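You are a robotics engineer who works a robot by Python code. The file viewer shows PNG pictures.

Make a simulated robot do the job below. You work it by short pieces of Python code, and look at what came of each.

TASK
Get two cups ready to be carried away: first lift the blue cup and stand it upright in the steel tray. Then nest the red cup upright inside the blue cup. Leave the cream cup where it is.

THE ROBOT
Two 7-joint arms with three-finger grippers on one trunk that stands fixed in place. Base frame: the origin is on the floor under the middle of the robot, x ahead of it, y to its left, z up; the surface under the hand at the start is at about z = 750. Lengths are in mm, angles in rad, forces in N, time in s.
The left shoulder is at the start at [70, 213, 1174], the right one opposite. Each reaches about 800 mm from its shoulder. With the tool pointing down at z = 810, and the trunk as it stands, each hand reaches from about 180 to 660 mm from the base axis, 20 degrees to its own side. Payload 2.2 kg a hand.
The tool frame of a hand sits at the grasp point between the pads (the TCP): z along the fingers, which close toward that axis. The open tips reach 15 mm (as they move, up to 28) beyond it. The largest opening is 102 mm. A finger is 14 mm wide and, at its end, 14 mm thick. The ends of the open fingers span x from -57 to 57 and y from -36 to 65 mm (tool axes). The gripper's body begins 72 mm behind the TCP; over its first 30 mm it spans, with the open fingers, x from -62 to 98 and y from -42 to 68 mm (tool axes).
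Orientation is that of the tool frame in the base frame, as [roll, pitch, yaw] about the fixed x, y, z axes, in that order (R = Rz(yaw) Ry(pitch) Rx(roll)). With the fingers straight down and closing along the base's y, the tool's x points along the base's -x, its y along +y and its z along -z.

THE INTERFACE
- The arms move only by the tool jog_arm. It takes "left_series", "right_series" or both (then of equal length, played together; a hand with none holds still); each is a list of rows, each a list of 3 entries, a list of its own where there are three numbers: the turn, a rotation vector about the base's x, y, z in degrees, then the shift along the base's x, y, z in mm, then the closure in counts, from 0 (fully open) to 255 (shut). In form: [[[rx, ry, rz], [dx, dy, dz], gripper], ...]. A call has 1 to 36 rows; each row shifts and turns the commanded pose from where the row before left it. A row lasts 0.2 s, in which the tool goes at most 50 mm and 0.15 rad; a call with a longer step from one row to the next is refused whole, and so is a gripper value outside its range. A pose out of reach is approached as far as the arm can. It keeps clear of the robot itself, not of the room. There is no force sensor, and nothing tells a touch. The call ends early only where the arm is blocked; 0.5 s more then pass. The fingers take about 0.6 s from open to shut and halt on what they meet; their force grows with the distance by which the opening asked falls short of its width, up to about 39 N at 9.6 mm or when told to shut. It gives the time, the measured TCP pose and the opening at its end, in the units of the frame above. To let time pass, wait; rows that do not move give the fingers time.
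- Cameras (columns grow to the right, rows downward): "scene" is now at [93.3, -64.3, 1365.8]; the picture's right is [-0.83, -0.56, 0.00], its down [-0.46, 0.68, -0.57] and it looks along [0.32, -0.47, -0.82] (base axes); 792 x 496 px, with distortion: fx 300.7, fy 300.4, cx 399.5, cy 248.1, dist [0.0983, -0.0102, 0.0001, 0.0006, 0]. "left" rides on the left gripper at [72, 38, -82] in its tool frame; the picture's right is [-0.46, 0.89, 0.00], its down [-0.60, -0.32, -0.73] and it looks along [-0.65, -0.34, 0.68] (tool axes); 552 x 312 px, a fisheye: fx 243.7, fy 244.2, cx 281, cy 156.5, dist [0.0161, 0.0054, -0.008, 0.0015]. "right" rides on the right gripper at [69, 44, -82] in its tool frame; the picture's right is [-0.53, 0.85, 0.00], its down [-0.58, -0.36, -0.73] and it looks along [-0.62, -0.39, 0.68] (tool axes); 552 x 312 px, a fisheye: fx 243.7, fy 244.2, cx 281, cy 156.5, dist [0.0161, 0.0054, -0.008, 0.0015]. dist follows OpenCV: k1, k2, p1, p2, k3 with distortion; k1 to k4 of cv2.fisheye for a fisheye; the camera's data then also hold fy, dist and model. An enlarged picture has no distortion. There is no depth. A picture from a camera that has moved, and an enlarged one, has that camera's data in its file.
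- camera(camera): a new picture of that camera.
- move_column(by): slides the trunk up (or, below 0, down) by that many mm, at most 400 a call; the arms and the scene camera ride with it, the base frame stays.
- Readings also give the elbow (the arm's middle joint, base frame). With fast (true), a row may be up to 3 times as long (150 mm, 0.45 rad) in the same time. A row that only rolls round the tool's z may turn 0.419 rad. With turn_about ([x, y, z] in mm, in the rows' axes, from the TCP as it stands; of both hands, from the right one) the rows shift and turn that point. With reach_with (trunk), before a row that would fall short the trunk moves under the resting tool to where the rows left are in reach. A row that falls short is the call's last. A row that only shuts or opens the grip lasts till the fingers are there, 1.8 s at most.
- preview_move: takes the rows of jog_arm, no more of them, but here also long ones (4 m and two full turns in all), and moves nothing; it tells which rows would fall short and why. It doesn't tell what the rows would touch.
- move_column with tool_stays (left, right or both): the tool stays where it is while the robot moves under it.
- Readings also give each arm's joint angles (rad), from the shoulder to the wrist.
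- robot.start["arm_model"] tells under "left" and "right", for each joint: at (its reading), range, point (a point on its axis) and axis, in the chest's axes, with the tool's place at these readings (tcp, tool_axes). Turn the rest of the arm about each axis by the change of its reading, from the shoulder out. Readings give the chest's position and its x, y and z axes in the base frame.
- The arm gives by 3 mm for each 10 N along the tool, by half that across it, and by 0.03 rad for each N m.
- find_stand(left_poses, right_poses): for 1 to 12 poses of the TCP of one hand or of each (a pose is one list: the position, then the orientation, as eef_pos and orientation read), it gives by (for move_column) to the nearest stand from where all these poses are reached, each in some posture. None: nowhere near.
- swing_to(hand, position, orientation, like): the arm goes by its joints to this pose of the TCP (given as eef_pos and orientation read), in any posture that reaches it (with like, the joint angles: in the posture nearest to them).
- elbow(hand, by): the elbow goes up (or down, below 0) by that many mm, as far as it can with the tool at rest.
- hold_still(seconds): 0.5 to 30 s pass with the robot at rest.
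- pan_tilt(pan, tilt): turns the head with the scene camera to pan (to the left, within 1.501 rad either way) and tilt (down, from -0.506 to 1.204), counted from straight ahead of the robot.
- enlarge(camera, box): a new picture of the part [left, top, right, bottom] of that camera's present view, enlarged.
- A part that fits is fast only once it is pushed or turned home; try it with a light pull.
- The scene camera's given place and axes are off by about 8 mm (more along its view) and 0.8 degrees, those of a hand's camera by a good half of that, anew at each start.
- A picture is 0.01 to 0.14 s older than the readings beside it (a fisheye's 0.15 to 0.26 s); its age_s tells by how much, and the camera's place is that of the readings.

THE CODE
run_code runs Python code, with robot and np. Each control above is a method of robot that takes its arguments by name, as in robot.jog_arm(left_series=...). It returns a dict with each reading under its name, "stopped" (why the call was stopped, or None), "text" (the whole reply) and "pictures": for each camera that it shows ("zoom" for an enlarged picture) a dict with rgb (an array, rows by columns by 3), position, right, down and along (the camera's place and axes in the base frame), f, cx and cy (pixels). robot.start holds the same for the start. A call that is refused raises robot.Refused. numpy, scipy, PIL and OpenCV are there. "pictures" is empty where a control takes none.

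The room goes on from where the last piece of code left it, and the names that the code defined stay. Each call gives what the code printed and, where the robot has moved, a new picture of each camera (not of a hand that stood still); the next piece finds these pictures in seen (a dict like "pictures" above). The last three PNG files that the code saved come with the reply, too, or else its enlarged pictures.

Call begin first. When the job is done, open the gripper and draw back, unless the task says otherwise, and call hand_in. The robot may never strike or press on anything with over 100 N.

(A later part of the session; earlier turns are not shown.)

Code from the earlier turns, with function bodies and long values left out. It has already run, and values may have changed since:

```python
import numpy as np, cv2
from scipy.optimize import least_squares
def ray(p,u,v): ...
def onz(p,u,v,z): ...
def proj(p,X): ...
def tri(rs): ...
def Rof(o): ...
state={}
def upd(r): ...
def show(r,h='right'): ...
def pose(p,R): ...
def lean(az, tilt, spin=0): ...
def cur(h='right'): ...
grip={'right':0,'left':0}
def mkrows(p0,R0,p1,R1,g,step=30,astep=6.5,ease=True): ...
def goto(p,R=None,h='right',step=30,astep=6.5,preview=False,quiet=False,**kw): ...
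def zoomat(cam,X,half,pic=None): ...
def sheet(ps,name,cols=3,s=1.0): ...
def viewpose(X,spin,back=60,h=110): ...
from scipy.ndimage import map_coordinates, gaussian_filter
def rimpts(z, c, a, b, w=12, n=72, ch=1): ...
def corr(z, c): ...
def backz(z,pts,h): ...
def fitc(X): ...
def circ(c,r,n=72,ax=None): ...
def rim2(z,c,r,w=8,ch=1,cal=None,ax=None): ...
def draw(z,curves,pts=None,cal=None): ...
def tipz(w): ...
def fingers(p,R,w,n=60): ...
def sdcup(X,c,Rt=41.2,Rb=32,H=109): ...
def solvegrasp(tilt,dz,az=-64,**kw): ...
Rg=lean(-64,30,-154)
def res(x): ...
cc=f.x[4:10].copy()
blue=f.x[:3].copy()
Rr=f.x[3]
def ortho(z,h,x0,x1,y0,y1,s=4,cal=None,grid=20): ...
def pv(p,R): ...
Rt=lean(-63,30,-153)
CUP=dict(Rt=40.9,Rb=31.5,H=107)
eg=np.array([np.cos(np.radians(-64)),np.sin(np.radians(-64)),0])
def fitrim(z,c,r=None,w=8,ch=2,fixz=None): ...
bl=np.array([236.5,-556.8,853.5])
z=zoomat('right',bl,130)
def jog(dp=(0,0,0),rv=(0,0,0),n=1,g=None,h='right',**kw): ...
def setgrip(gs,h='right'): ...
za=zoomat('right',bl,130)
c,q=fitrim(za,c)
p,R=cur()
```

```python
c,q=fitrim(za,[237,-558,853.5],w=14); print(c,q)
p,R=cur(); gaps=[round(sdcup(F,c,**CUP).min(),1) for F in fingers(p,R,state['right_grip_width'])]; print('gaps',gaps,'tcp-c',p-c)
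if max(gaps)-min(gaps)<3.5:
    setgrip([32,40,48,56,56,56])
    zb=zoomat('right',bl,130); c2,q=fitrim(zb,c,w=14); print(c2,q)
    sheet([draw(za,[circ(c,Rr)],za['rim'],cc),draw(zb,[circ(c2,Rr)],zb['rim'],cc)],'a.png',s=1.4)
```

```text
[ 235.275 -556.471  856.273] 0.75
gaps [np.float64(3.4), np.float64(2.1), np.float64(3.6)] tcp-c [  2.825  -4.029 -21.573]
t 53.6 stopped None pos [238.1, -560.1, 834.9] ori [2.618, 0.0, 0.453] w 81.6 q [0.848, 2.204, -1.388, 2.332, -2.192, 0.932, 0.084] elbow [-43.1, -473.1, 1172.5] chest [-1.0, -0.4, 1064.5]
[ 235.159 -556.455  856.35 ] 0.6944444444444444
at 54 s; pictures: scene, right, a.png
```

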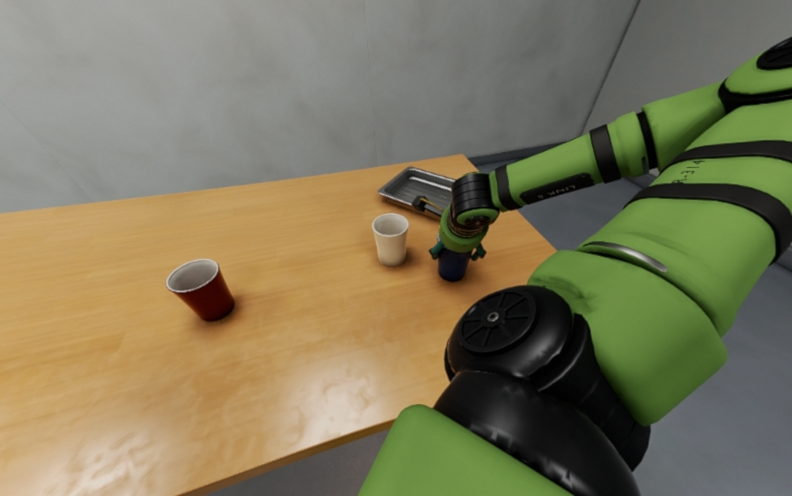

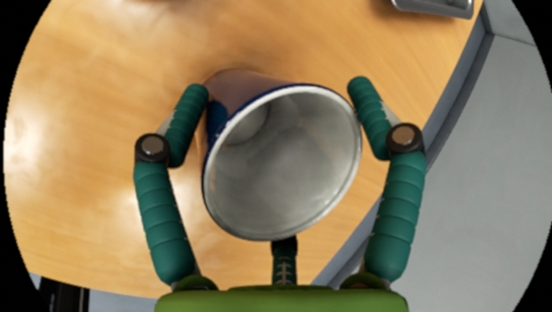

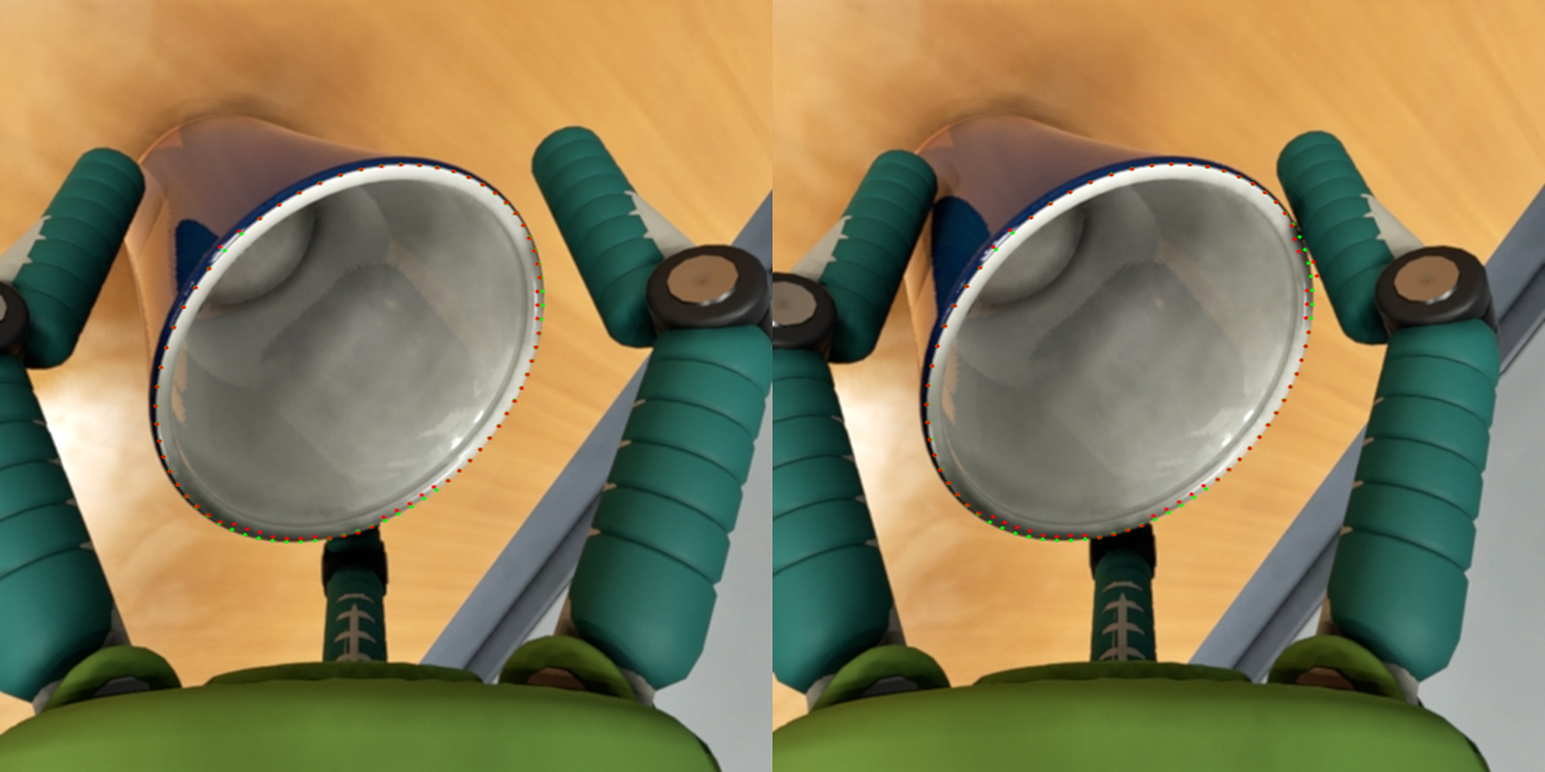

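```python
pg,Rg0=cur(); hold_b=Rg0.inv().apply(c2-pg)
def inhand(ref,hold,name='a.png'):
    p,R=cur(); X=p+R.apply(hold)
    z=robot.enlarge(camera='right',box=[150,20,410,280])['pictures']['zoom']
    if ref is not None:
        a=np.asarray(ref['rgb']).astype(float);b=np.asarray(z['rgb']).astype(float)
        ov=np.stack([a.mean(2),b.mean(2),b.mean(2)],2)
        sheet([z,ov],name,s=1.4)
    return z
ref_b=inhand(None,hold_b)
jog([0,0,20],n=4)
z=inhand(ref_b,hold_b)
```

```text
t 54.9 stopped None pos [238.6, -559.9, 852.8] ori [2.618, 0.0, 0.455] w 81.6 q [0.845, 2.244, -1.325, 2.339, -2.11, 0.944, 0.028] elbow [-47.8, -465.9, 1183.0] chest [-0.9, -0.5, 1064.5]
at 55 s; pictures: scene, right, a.png
```

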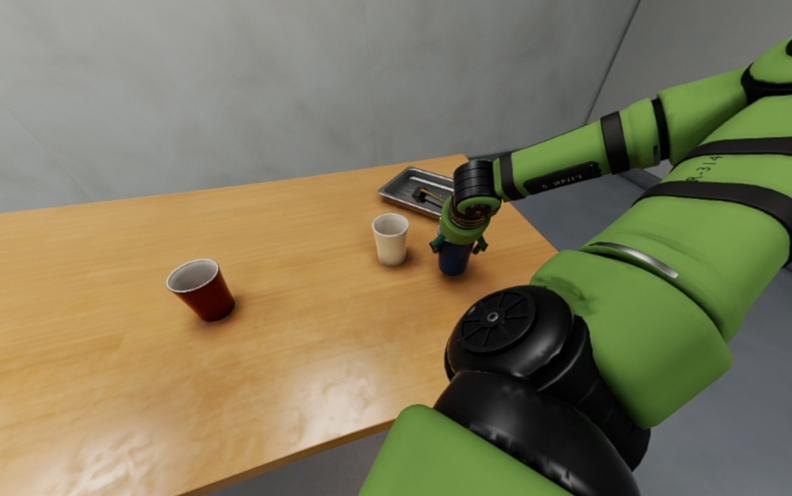

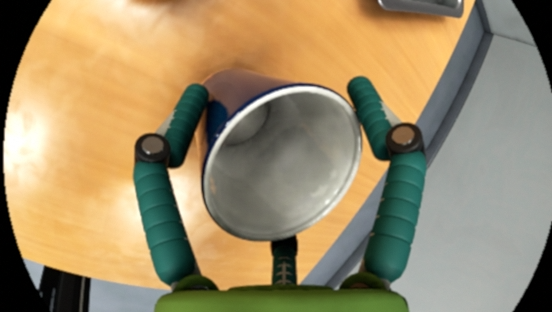

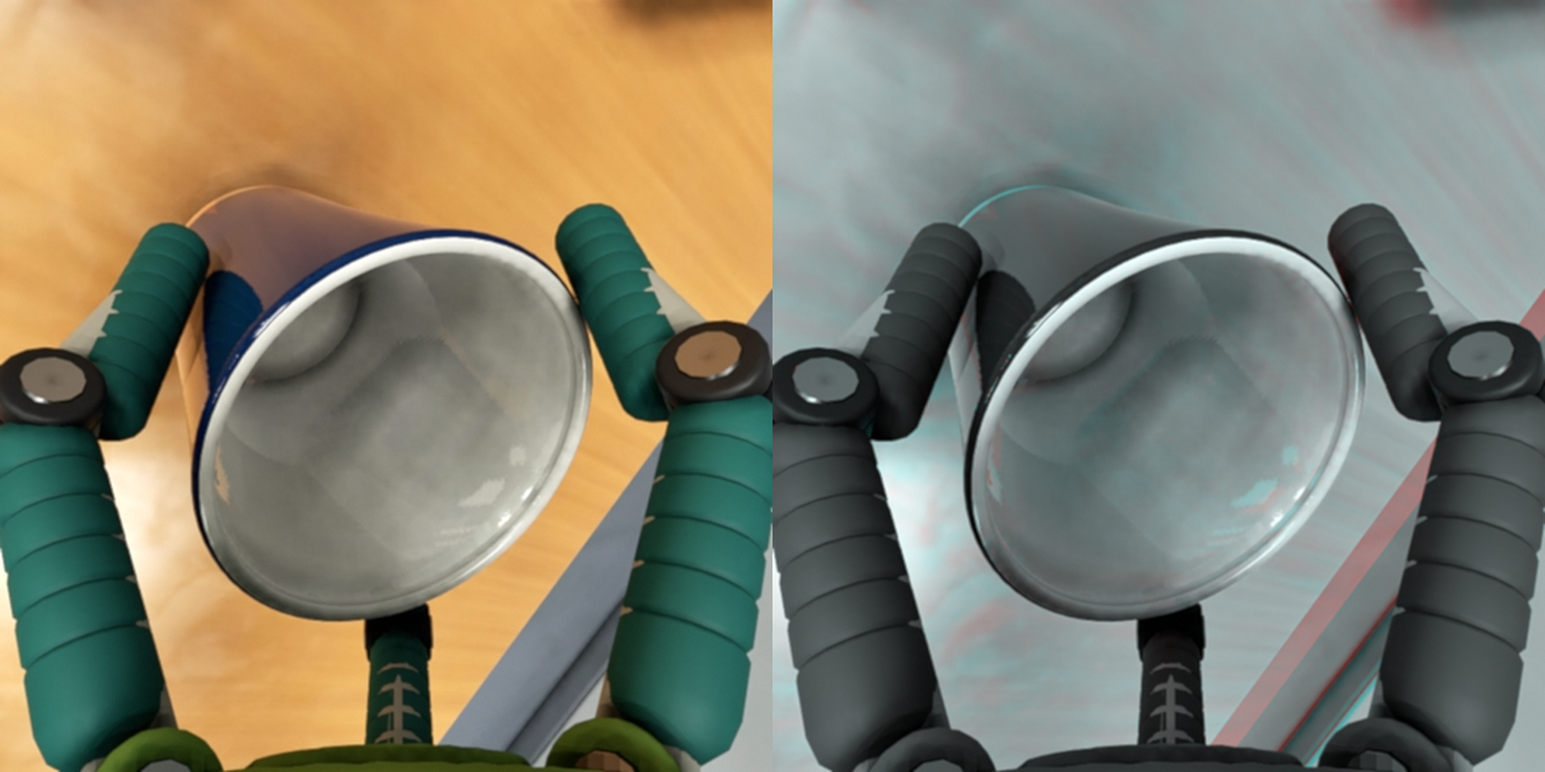

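```python
r=goto(np.array([238,-560,935.]),Rg0,step=20)
r=goto(np.array([374,-795.5,935.]),Rg0,step=22)
if not r['stopped']:
    r=goto(np.array([374,-795.5,862.]),Rg0,step=15)
z=inhand(ref_b,hold_b)
zs=zoomat('scene',[373,-793,800],50); sheet([zs],'b.png')
```

```text
t 56.6 stopped None pos [239.1, -560.7, 935.6] ori [2.618, 0.0, 0.453] w 81.7 q [0.867, 2.381, -1.07, 2.323, -1.766, 1.052, -0.211] elbow [-75.0, -441.2, 1205.3] chest [-0.9, -0.7, 1064.5]
t 60.0 stopped None pos [372.1, -795.3, 935.4] ori [2.618, 0.0, 0.451] w 81.7 q [0.873, 1.395, -0.346, 0.85, -2.241, 1.401, -1.155] elbow [134.2, -508.2, 1049.2] chest [-0.9, -0.7, 1064.5]
t 61.8 stopped None pos [374.3, -796.6, 861.6] ori [2.616, 0.0, 0.451] w 81.7 q [0.56, 1.424, -0.363, 0.871, -2.049, 1.176, -1.052] elbow [119.8, -508.8, 1033.2] chest [-0.8, 0.3, 1065.9]
at 62 s; pictures: scene, right, a.png, b.png
```

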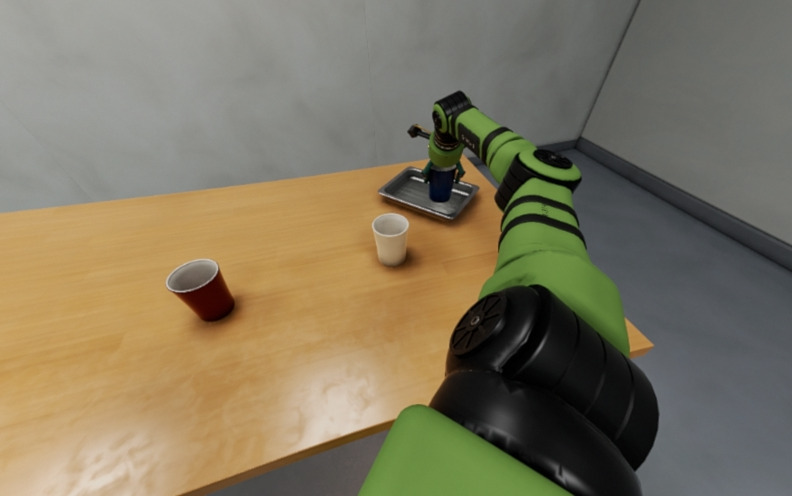

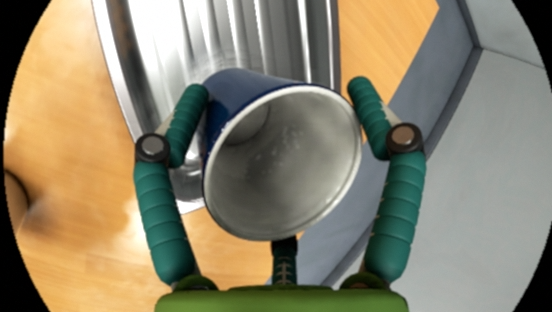

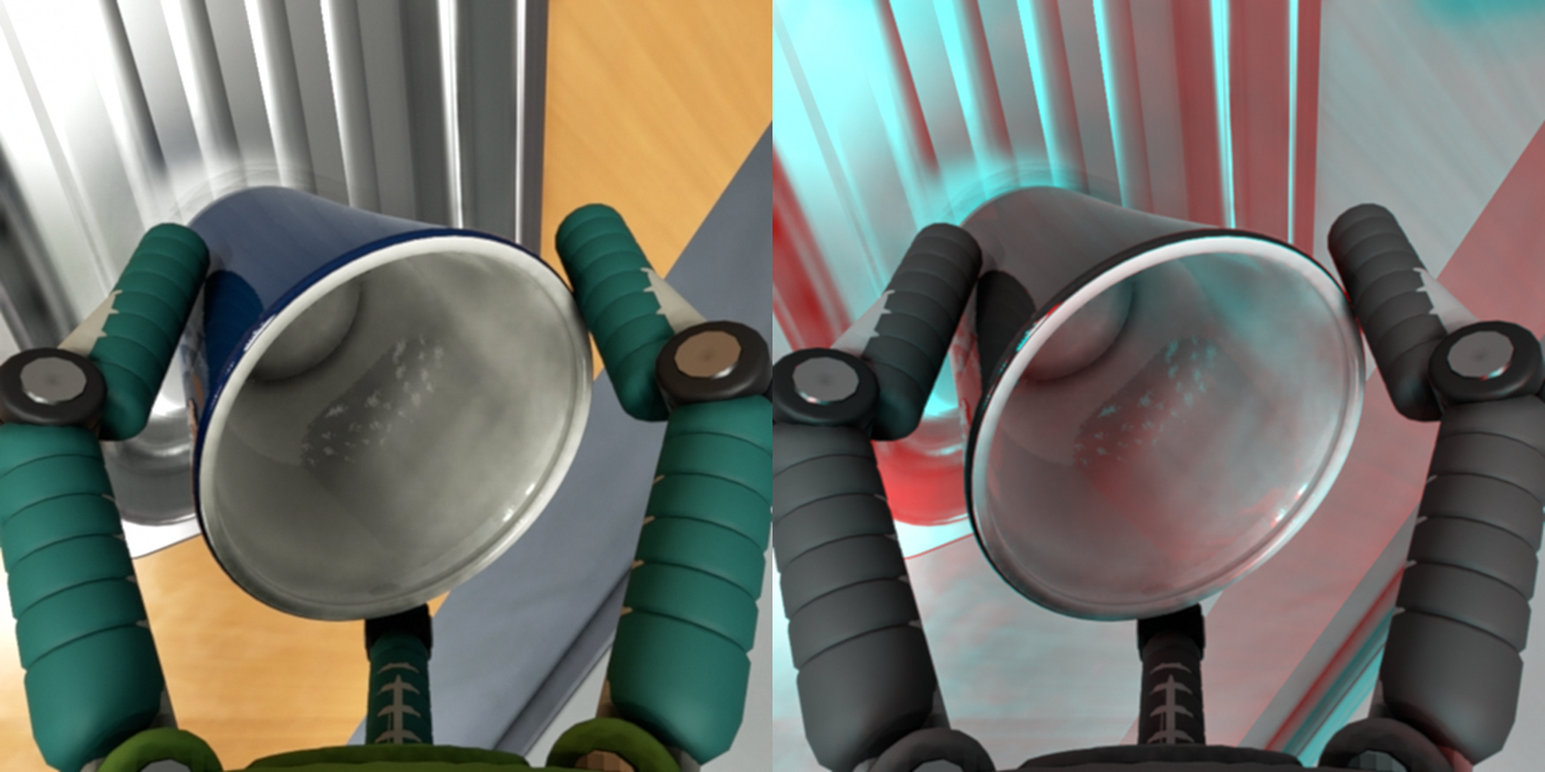

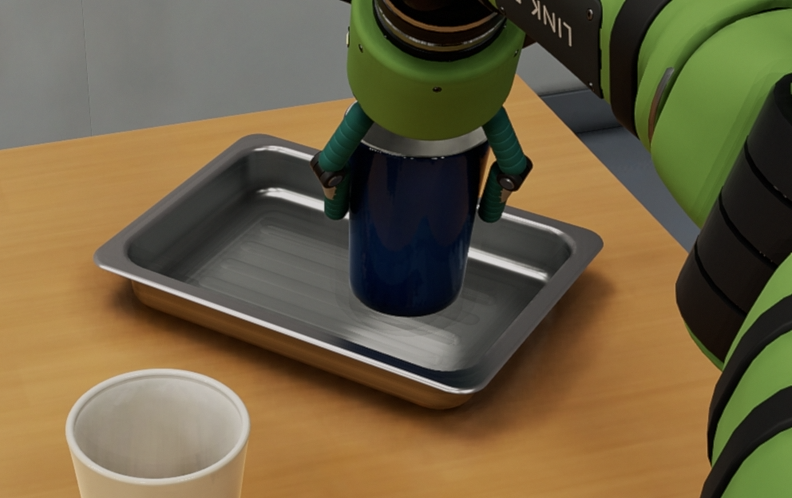

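```python
def sc(): return robot.enlarge(camera='scene',box=[415,160,465,215])['pictures']['zoom']
def shift(a,b,box):
    x0,y0,x1,y1=box
    A=cv2.cvtColor(np.ascontiguousarray(a['rgb']),cv2.COLOR_RGB2GRAY).astype(np.float32);B=cv2.cvtColor(np.ascontiguousarray(b['rgb']),cv2.COLOR_RGB2GRAY).astype(np.float32)
    m=25
    M=cv2.matchTemplate(B[max(0,y0-m):y1+m,max(0,x0-m):x1+m],A[y0:y1,x0:x1],cv2.TM_CCOEFF_NORMED)
    j,i=np.unravel_index(M.argmax(),M.shape)
    def sub(l,c,r): return 0.5*(l-r)/(l-2*c+r)
    di=sub(*M[j,i-1:i+2]) if 0<i<M.shape[1]-1 else 0; dj=sub(*M[j-1:j+2,i]) if 0<j<M.shape[0]-1 else 0
    return np.array([i+di-min(m,x0),j+dj-min(m,y0)])
jog([-0.5,1,-15],n=3)
seq=[(cur()[0],sc())]
h0=inhand(None,hold_b)
for k in range(2):
    jog([0,0,-3],n=1); seq.append((cur()[0],sc()))
    h=inhand(None,hold_b); print('in hand',shift(h0,h,(250,155,400,200)),shift(h0,h,(135,220,200,340)))
sheet([s for _,s in seq],'a.png',cols=2)
```

```text
t 62.9 stopped None pos [373.6, -796.3, 849.2] ori [2.616, -0.001, 0.451] w 81.7 q [0.513, 1.422, -0.37, 0.871, -2.023, 1.134, -1.037] elbow [120.1, -511.0, 1027.2] chest [-0.8, 0.4, 1065.9]
t 63.4 stopped None pos [373.3, -795.2, 844.4] ori [2.616, 0.0, 0.451] w 81.7 q [0.499, 1.422, -0.372, 0.873, -2.016, 1.124, -1.03] elbow [120.1, -511.0, 1027.2] chest [-0.8, 0.3, 1065.9]
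in hand [1.316 0.029] [0.001 0.03 ]
t 64.3 stopped None pos [373.8, -795.5, 840.5] ori [2.616, 0.0, 0.451] w 81.7 q [0.492, 1.421, -0.374, 0.871, -2.014, 1.117, -1.03] elbow [119.5, -510.5, 1029.3] chest [-0.8, 0.4, 1065.9]
in hand [ 0.452 -0.019] [0.027 0.065]
at 64 s; pictures: scene, right, a.png
```

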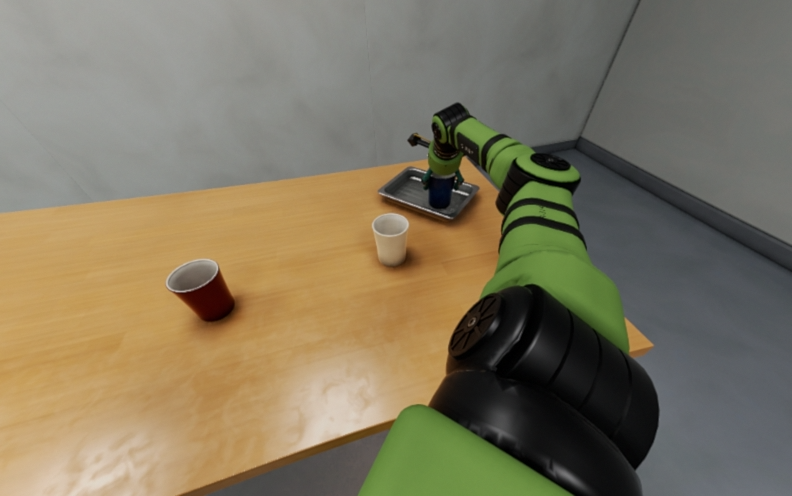

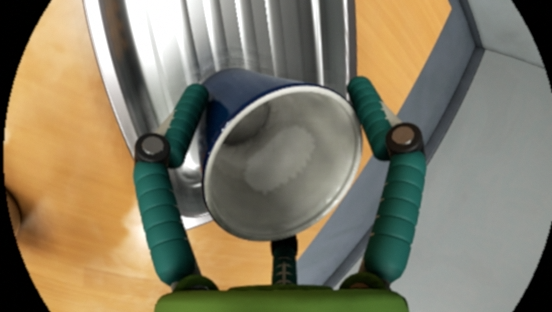

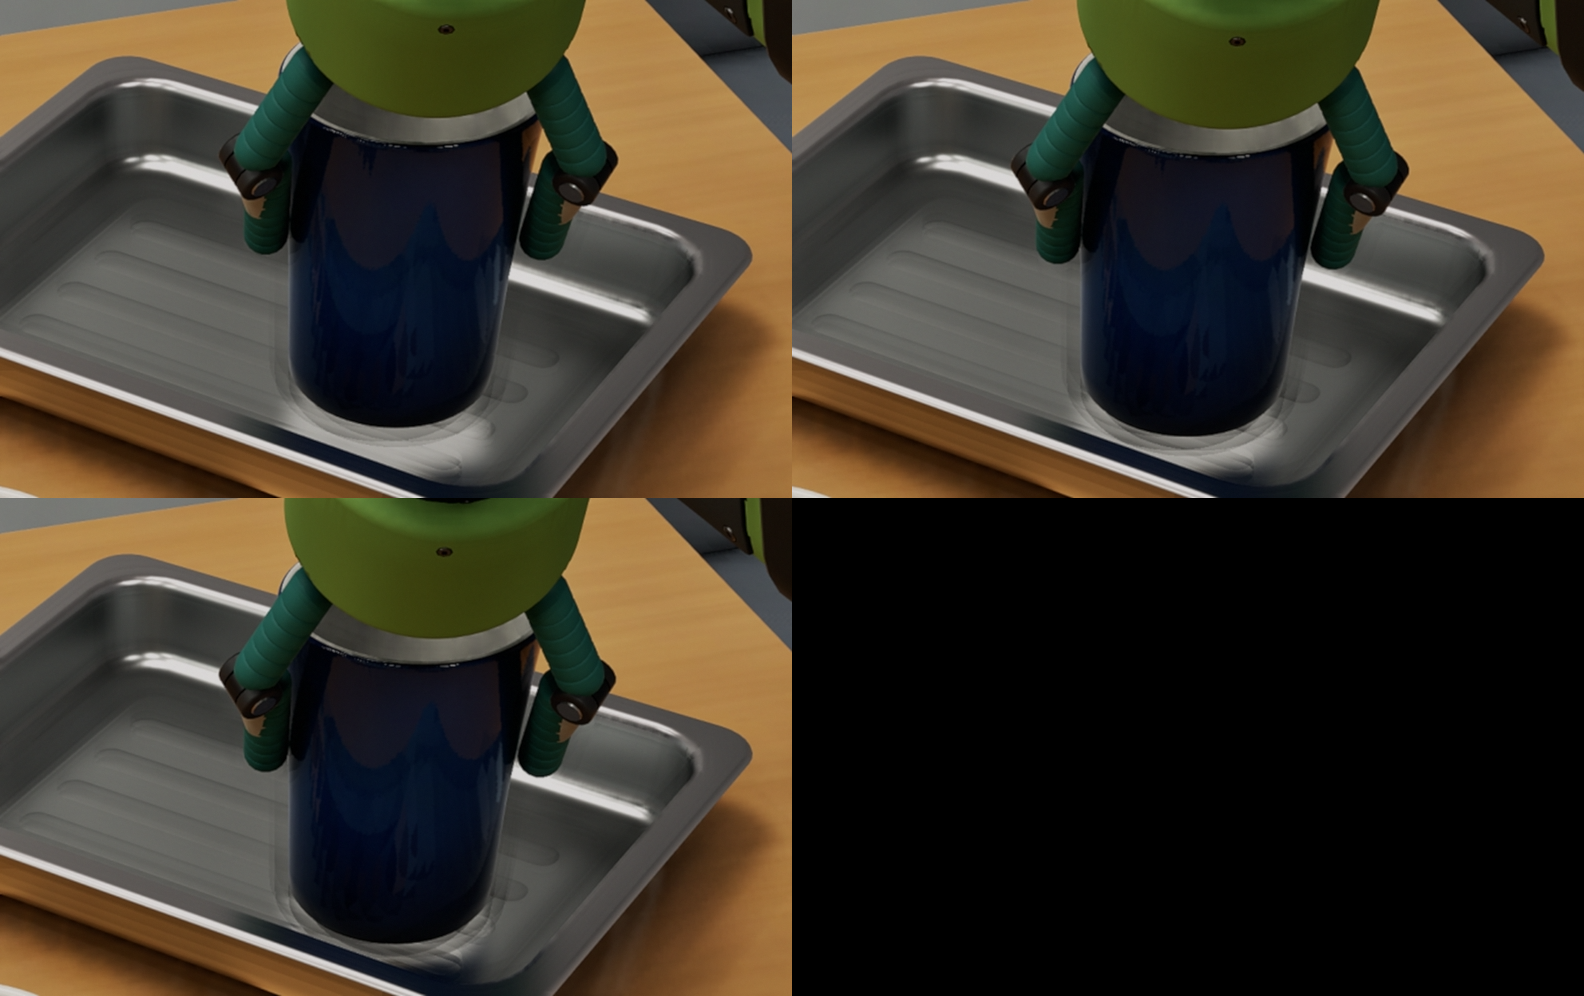

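```python
def edge(z,x0,x1,y0,y1):
    g=gaussian_filter(np.asarray(z['rgb'])[y0:y1,x0:x1].astype(float).mean(2).mean(1),0.8); d=np.diff(g); j=d.argmax()
    return y0+j+0.5*(d[j-1]-d[j+1])/(d[j-1]-2*d[j]+d[j+1])
print([round(edge(s,385,405,410,456),1) for _,s in seq])
for k in range(4):
    jog([0,0,-2],n=1); seq.append((cur()[0],sc()))
    e0,e1=[edge(s,385,405,430,468) for _,s in seq[-2:]]
    sh=shift(seq[-2][1],seq[-1][1],(225,160,290,250))
    h=inhand(None,hold_b); print('base moved px',round(e1-e0,1),'finger',sh,'in hand',shift(h0,h,(135,220,200,340)))
    if e1-e0<3: break
sheet([s for _,s in seq[-2:]],'a.png',cols=2)
```

```text
[np.float64(426.7), np.float64(435.5), np.float64(444.7)]
t 64.9 stopped None pos [374.3, -796.0, 839.1] ori [2.616, -0.001, 0.451] w 81.7 q [0.494, 1.415, -0.374, 0.866, -2.016, 1.114, -1.031] elbow [119.5, -510.5, 1029.3] chest [-0.8, 0.4, 1065.9]
base moved px 3.3 finger [-0.093  3.831] in hand [0.042 0.078]
t 65.4 stopped None pos [374.2, -794.4, 839.3] ori [2.613, 0.0, 0.449] w 81.7 q [0.489, 1.417, -0.375, 0.871, -2.014, 1.11, -1.026] elbow [119.5, -510.5, 1029.3] chest [-0.9, 0.6, 1066.0]
base moved px 3.4 finger [-2.741  3.615] in hand [0.077 0.114]
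t 65.8 stopped None pos [374.1, -794.4, 839.2] ori [2.613, -0.002, 0.449] w 81.7 q [0.49, 1.415, -0.375, 0.867, -2.016, 1.11, -1.028] elbow [120.2, -509.2, 1026.8] chest [1.1, 1.0, 1065.7]
base moved px 0.5 finger [0.186 0.758] in hand [0.079 0.134]
at 66 s; pictures: scene, a.png
```

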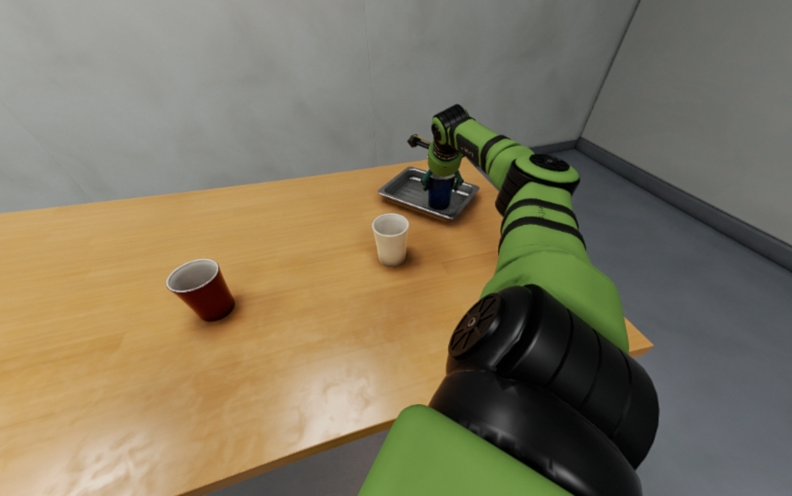

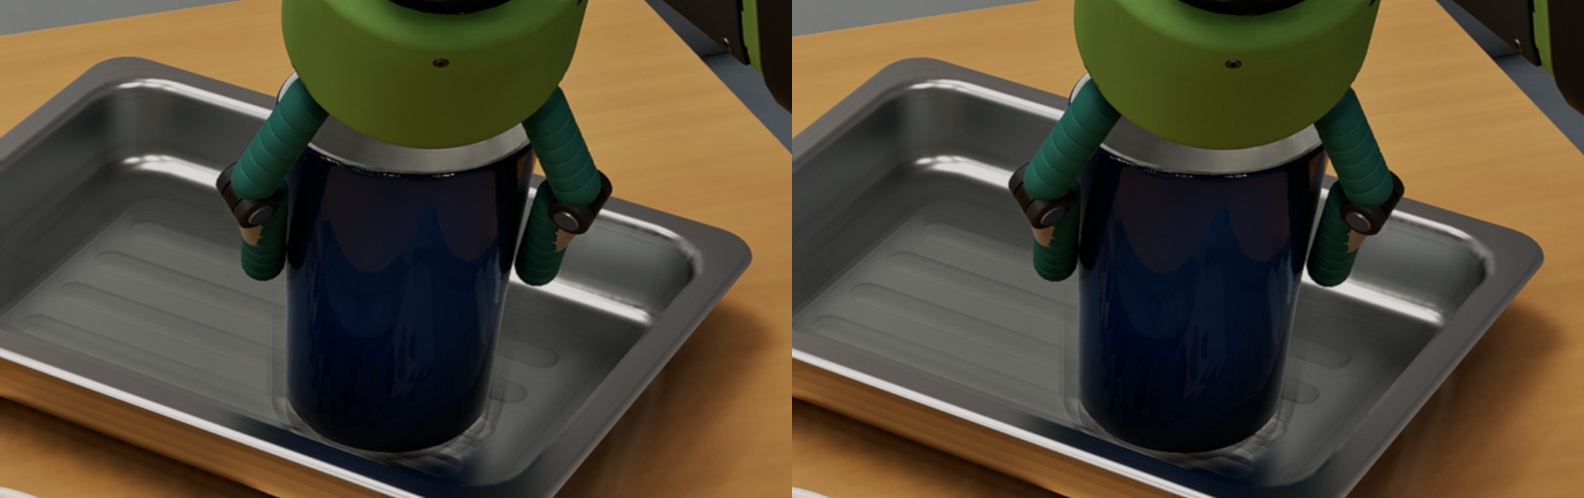

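```python
jog([0,0,1.5])
setgrip([46,36,24,12,0,0])
s0=sc()
p,R=cur(); et=np.array([np.cos(np.radians(-63)),np.sin(np.radians(-63)),0])
jog(-et*3+[0,0,20],n=3)
jog([0,0,60],n=4)
bt=np.array([373,-793,858.])
z=zoomat('right',bt,100); c,q=fitrim(z,bt,w=14); print(c,q)
sheet([draw(z,[circ(c,Rr)],z['rim'],cc),s0],'a.png')
btz=[z]
```

```text
t 66.1 stopped None pos [374.1, -794.4, 839.2] ori [2.613, -0.002, 0.449] w 81.7 q [0.492, 1.414, -0.375, 0.866, -2.016, 1.11, -1.028] elbow [122.4, -510.9, 1028.9] chest [1.0, 1.2, 1065.7]
t 68.3 stopped None pos [374.4, -794.0, 838.8] ori [2.616, -0.001, 0.452] w 99.6 q [0.487, 1.417, -0.375, 0.871, -2.014, 1.11, -1.025] elbow [115.3, -508.5, 1028.3] chest [1.1, 0.8, 1065.6]
t 69.4 stopped None pos [371.7, -792.8, 857.9] ori [2.616, -0.001, 0.452] w 99.6 q [0.483, 1.457, -0.37, 0.913, -1.993, 1.143, -1.009] elbow [114.2, -511.7, 1035.6] chest [1.1, 0.8, 1065.6]
t 70.9 stopped None pos [372.9, -791.0, 918.1] ori [2.616, -0.001, 0.452] w 99.6 q [0.723, 1.44, -0.339, 0.906, -2.136, 1.339, -1.089] elbow [123.9, -511.6, 1044.6] chest [1.2, 0.7, 1065.6]
[ 373.032 -790.829  860.73 ] 1.0
at 71 s; pictures: scene, right, a.png
```

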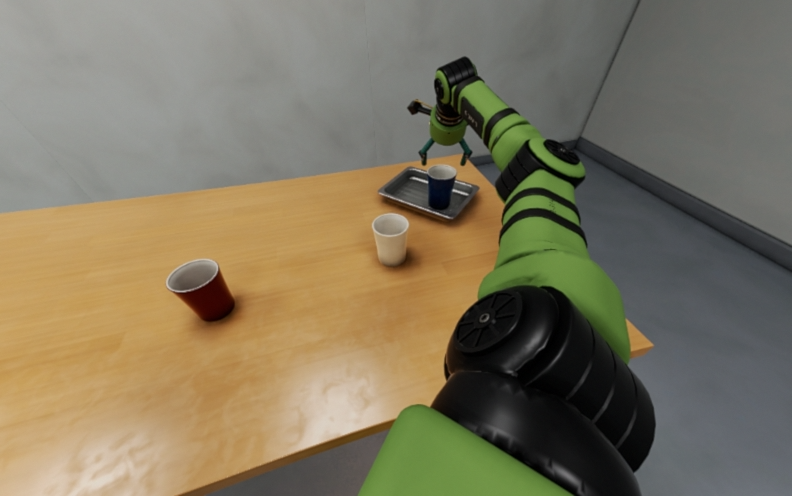

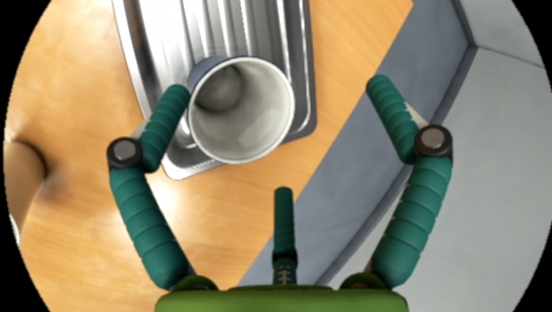

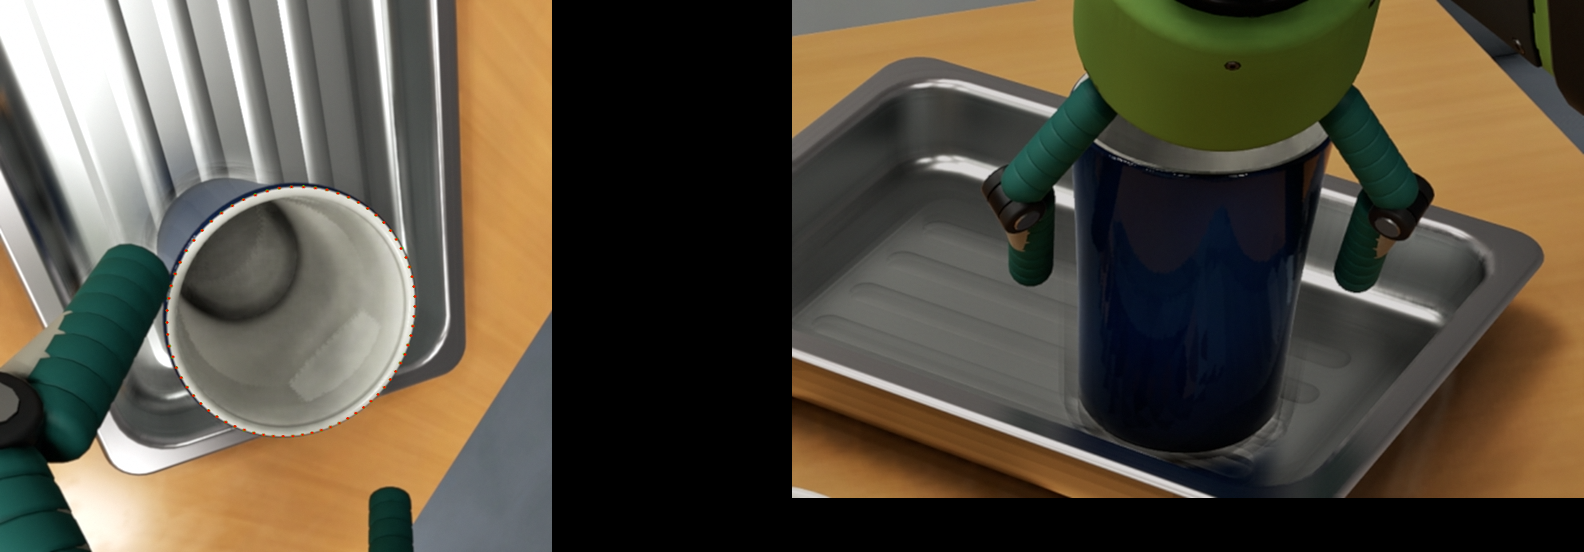

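```python
bt=c.copy()
r=goto(np.array([374,-793.5,965.]),Rt,step=20)
z=zoomat('right',bt,80); c,q=fitrim(z,bt,w=10); print(c,q); btz.append(z)
Rred=lean(0,30,-90); red=np.array([618,-227,854.])
r=goto(np.array([600,-227,965.]),Rred,step=35)
z=zoomat('right',red,80); c,q=fitrim(z,red,w=22); print(c,q); rz=[z]
sheet([draw(z,[circ(c,Rr)],z['rim'],cc)],'a.png',s=1.3)
```

```text
t 72.2 stopped None pos [374.3, -793.2, 963.6] ori [2.618, -0.002, 0.472] w 99.6 q [1.065, 1.358, -0.363, 0.813, -2.351, 1.491, -1.243] elbow [148.7, -504.5, 1052.7] chest [1.0, 0.8, 1065.6]
[ 373.098 -791.066  860.588] 0.9166666666666666
t 76.5 stopped None pos [599.7, -227.5, 965.6] ori [2.618, 0.009, 1.568] w 99.6 q [1.23, 0.654, -0.771, 1.676, -2.22, 1.784, -0.895] elbow [312.3, -381.8, 1002.5] chest [1.1, 0.7, 1065.8]
[ 622.702 -230.755  855.502] 1.0
at 77 s; pictures: scene, right, a.png
```

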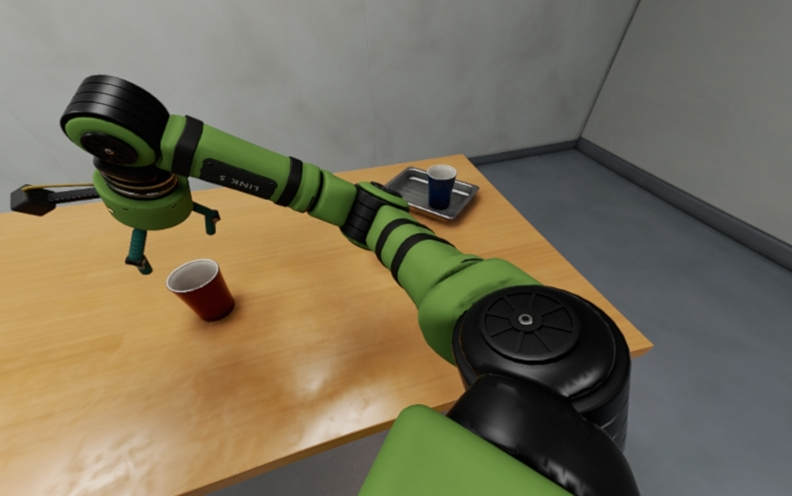

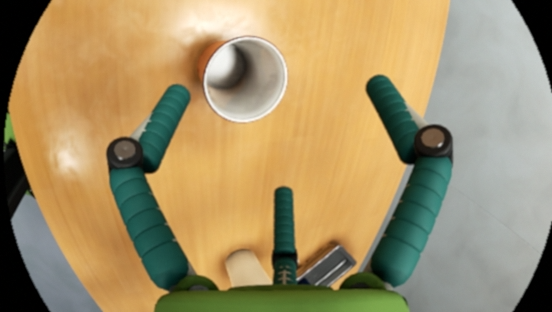

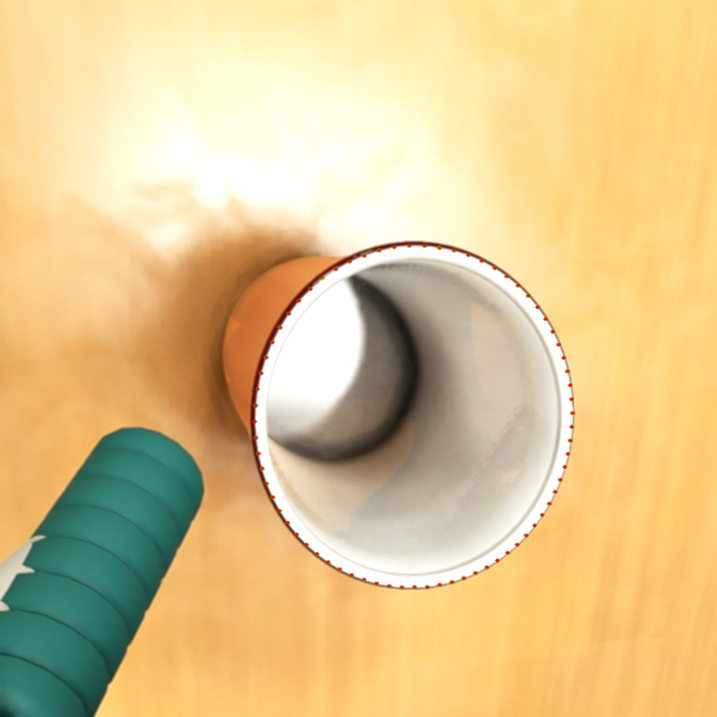

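```python
red=c.copy(); bt=np.array([373.1,-791,860.3])
r=upd(robot.elbow(hand='right',by=120)); show(r)
for t in (24,26,28):
    for dz in (-10,-12,-14): print(t,dz,*solvegrasp(t,dz,**CUP))
for zz in (990,900):
    print(pv(np.array([373.5,-792,zz]),lean(-62.3,26,-152.3)))
```

```text
t 78.4 stopped None pos [599.7, -227.1, 965.5] ori [2.616, 0.009, 1.57] w 99.6 q [1.796, 0.827, -1.613, 1.679, -1.81, 1.339, -0.688] elbow [291.0, -415.1, 1113.9] chest [0.9, -0.1, 1065.9]
24 -10 [-0.004 82.87 ] [0. 0. 0.] [([21.9, -44.8, -3.0], 6.3), ([-44.9, -3.6, -32.5], 0.0), ([30.5, 33.2, -32.5], 0.0)]
24 -12 [ 0.774 83.071] [0. 0. 0.] [([22.2, -45.6, -4.9], 8.6), ([-44.7, -4.2, -34.5], 0.0), ([30.9, 32.6, -34.5], 0.0)]
24 -14 [ 1.562 83.258] [0. 0. 0.] [([22.6, -46.4, -6.8], 10.4), ([-44.5, -4.9, -36.5], 0.0), ([31.3, 32.0, -36.5], 0.0)]
26 -10 [-0.419 83.041] [0. 0. 0.] [([21.6, -44.3, -1.1], 4.6), ([-44.9, -3.9, -33.0], 0.0), ([30.7, 33.0, -33.0], 0.0)]
26 -12 [ 0.425 83.276] [ 0. -0. -0.] [([22.0, -45.1, -3.0], 6.9), ([-44.6, -4.6, -35.0], 0.0), ([31.1, 32.3, -35.0], 0.0)]
26 -14 [ 1.277 83.491] [0. 0. 0.] [([22.4, -45.9, -4.9], 8.6), ([-44.4, -5.4, -37.0], 0.0), ([31.5, 31.7, -37.0], 0.0)]
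28 -10 [-0.89  83.186] [-0.  0.  0.] [([21.3, -43.6, 0.7], 2.9), ([-44.8, -4.2, -33.6], 0.0), ([30.9, 32.7, -33.6], 0.0)]
28 -12 [ 0.021 83.454] [0. 0. 0.] [([21.7, -44.5, -1.2], 5.2), ([-44.5, -5.0, -35.5], 0.0), ([31.3, 32.0, -35.5], 0.0)]
28 -14 [ 0.941 83.698] [0. 0. 0.] [([22.1, -45.4, -3.1], 7.5), ([-44.3, -5.8, -37.5], 0.0), ([31.8, 31.3, -37.5], 0.0)]
every row is in reach
every row is in reach
at 78 s; pictures: scene
```

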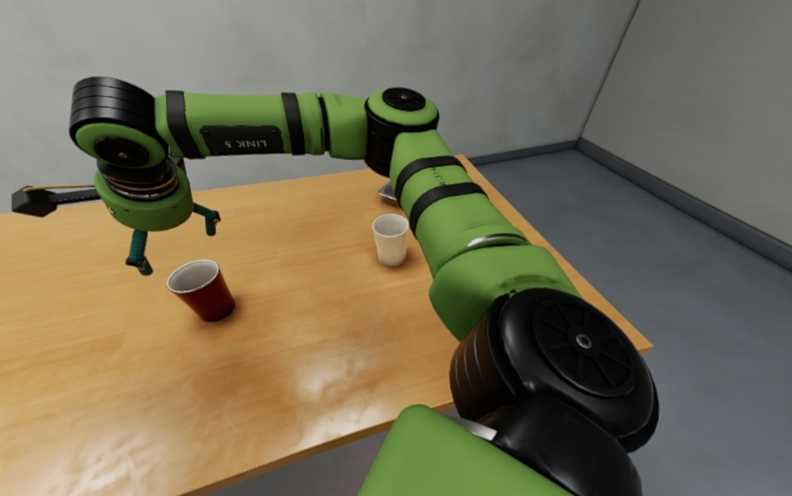

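```python
Rred=lean(0,27,-90); ex=np.array([1.,0,0])
r=goto(red-ex*2+[0,0,50],Rred,step=18)
z=zoomat('right',red,100); c,q=fitrim(z,red,w=10); print(c,q)
rd=np.array([*(c[:2]+red[:2])/2,854.5])
r=goto(rd-ex*2.5+[0,0,12],Rred,step=10)
z=zoomat('right',red,115); c,q=fitrim(z,rd,w=12); print(c,q)
r=goto(rd+ex*0.3+[0,0,-12.5],Rred,step=8)
z=zoomat('right',red,130); c,q=fitrim(z,rd,w=14); print(c,q)
p,R=cur(); print('gaps',[round(sdcup(F,c,**CUP).min(),1) for F in fingers(p,R,100)],'tcp-c',p-c)
sheet([draw(z,[circ(c,Rr)],z['rim'],cc)],'a.png',s=1.4)
```

```text
t 79.9 stopped None pos [619.9, -231.1, 906.2] ori [2.667, -0.002, 1.575] w 99.6 q [1.682, 0.78, -1.641, 1.553, -1.831, 1.248, -0.749] elbow [301.0, -404.4, 1094.9] chest [0.9, 0.1, 1065.9]
[ 623.4   -232.634  852.611] 0.9861111111111112
t 81.4 stopped None pos [620.8, -232.4, 866.1] ori [2.669, 0.0, 1.571] w 99.6 q [1.611, 0.782, -1.663, 1.555, -1.892, 1.176, -0.721] elbow [302.5, -405.9, 1075.4] chest [0.8, -0.0, 1065.9]
[ 621.741 -232.126  853.455] 0.9861111111111112
t 83.2 stopped None pos [623.5, -231.1, 843.1] ori [2.677, -0.002, 1.567] w 99.6 q [1.569, 0.763, -1.691, 1.525, -1.916, 1.126, -0.703] elbow [308.1, -401.5, 1066.6] chest [-0.5, -0.2, 1070.7]
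[ 621.902 -231.181  855.412] 0.9583333333333334
gaps [np.float64(9.3), np.float64(8.1), np.float64(8.4)] tcp-c [  1.598   0.081 -12.312]
at 83 s; pictures: scene, right, a.png
```

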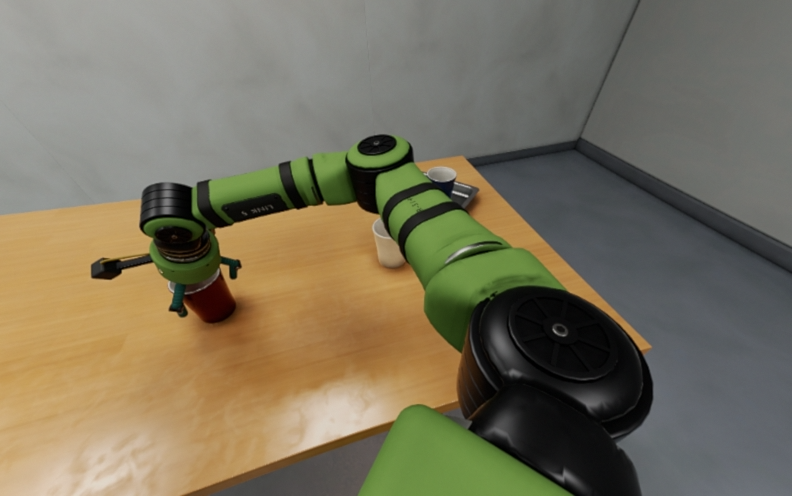

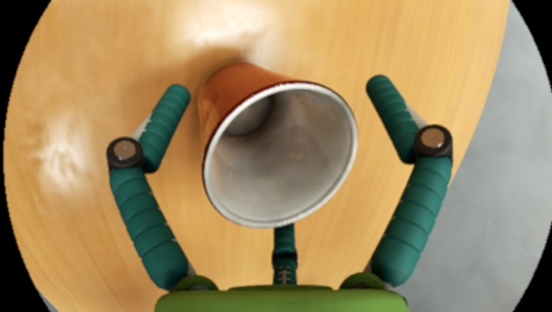

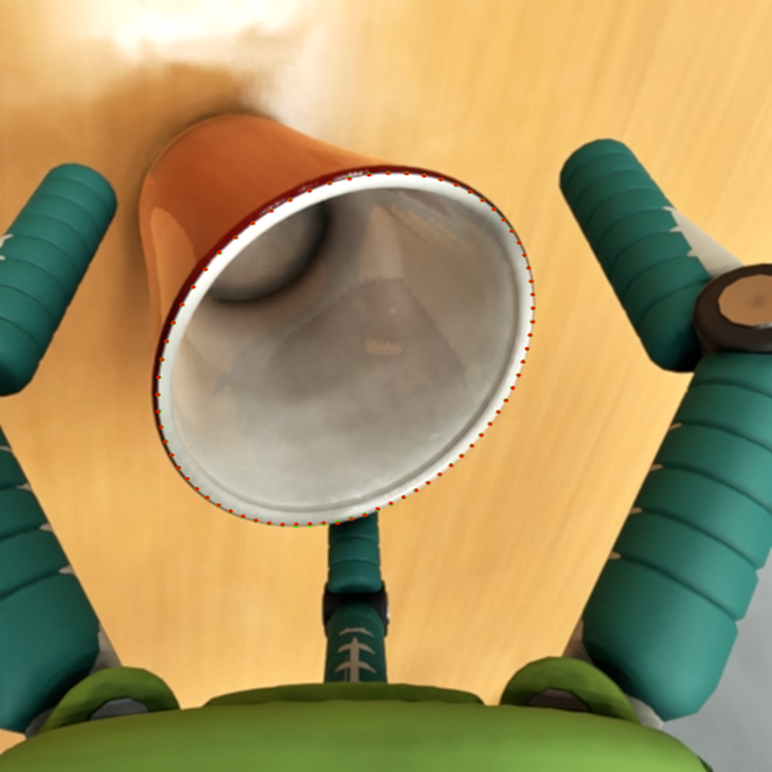

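```python
jog([0,0,-1])
pre=inhand(None,hold_b)
setgrip([14,28,36,44,52,60,60,60])
zb=zoomat('right',red,130); c2,q=fitrim(zb,c,w=12); print(c2,q)
pg,Rr0=cur(); hold_r=Rr0.inv().apply(c2-pg); up_r=Rr0.inv().apply([0,0,1]); print('tcp-c',pg-c2)
ref_r=inhand(pre,hold_r,'a.png')
jog([0,0,20],n=4)
z=inhand(ref_r,hold_r,'b.png')
```

```text
t 83.8 stopped None pos [623.3, -231.3, 842.3] ori [2.677, -0.003, 1.567] w 99.6 q [1.567, 0.763, -1.691, 1.524, -1.916, 1.124, -0.705] elbow [308.1, -401.5, 1066.6] chest [-0.5, -0.2, 1070.7]
t 90.5 stopped None pos [623.1, -231.6, 842.2] ori [2.677, -0.003, 1.567] w 80.7 q [1.567, 0.764, -1.691, 1.525, -1.916, 1.124, -0.705] elbow [308.1, -401.5, 1066.6] chest [-0.5, -0.2, 1070.7]
[ 622.742 -230.593  853.758] 0.8888888888888888
tcp-c [  0.358  -1.007 -11.558]
t 92.2 stopped None pos [623.6, -231.5, 861.2] ori [2.675, -0.003, 1.567] w 86.7 q [1.6, 0.768, -1.674, 1.532, -1.89, 1.162, -0.719] elbow [306.9, -401.4, 1075.8] chest [-0.6, -0.2, 1070.7]
at 92 s; pictures: scene, right, a.png, b.png
```

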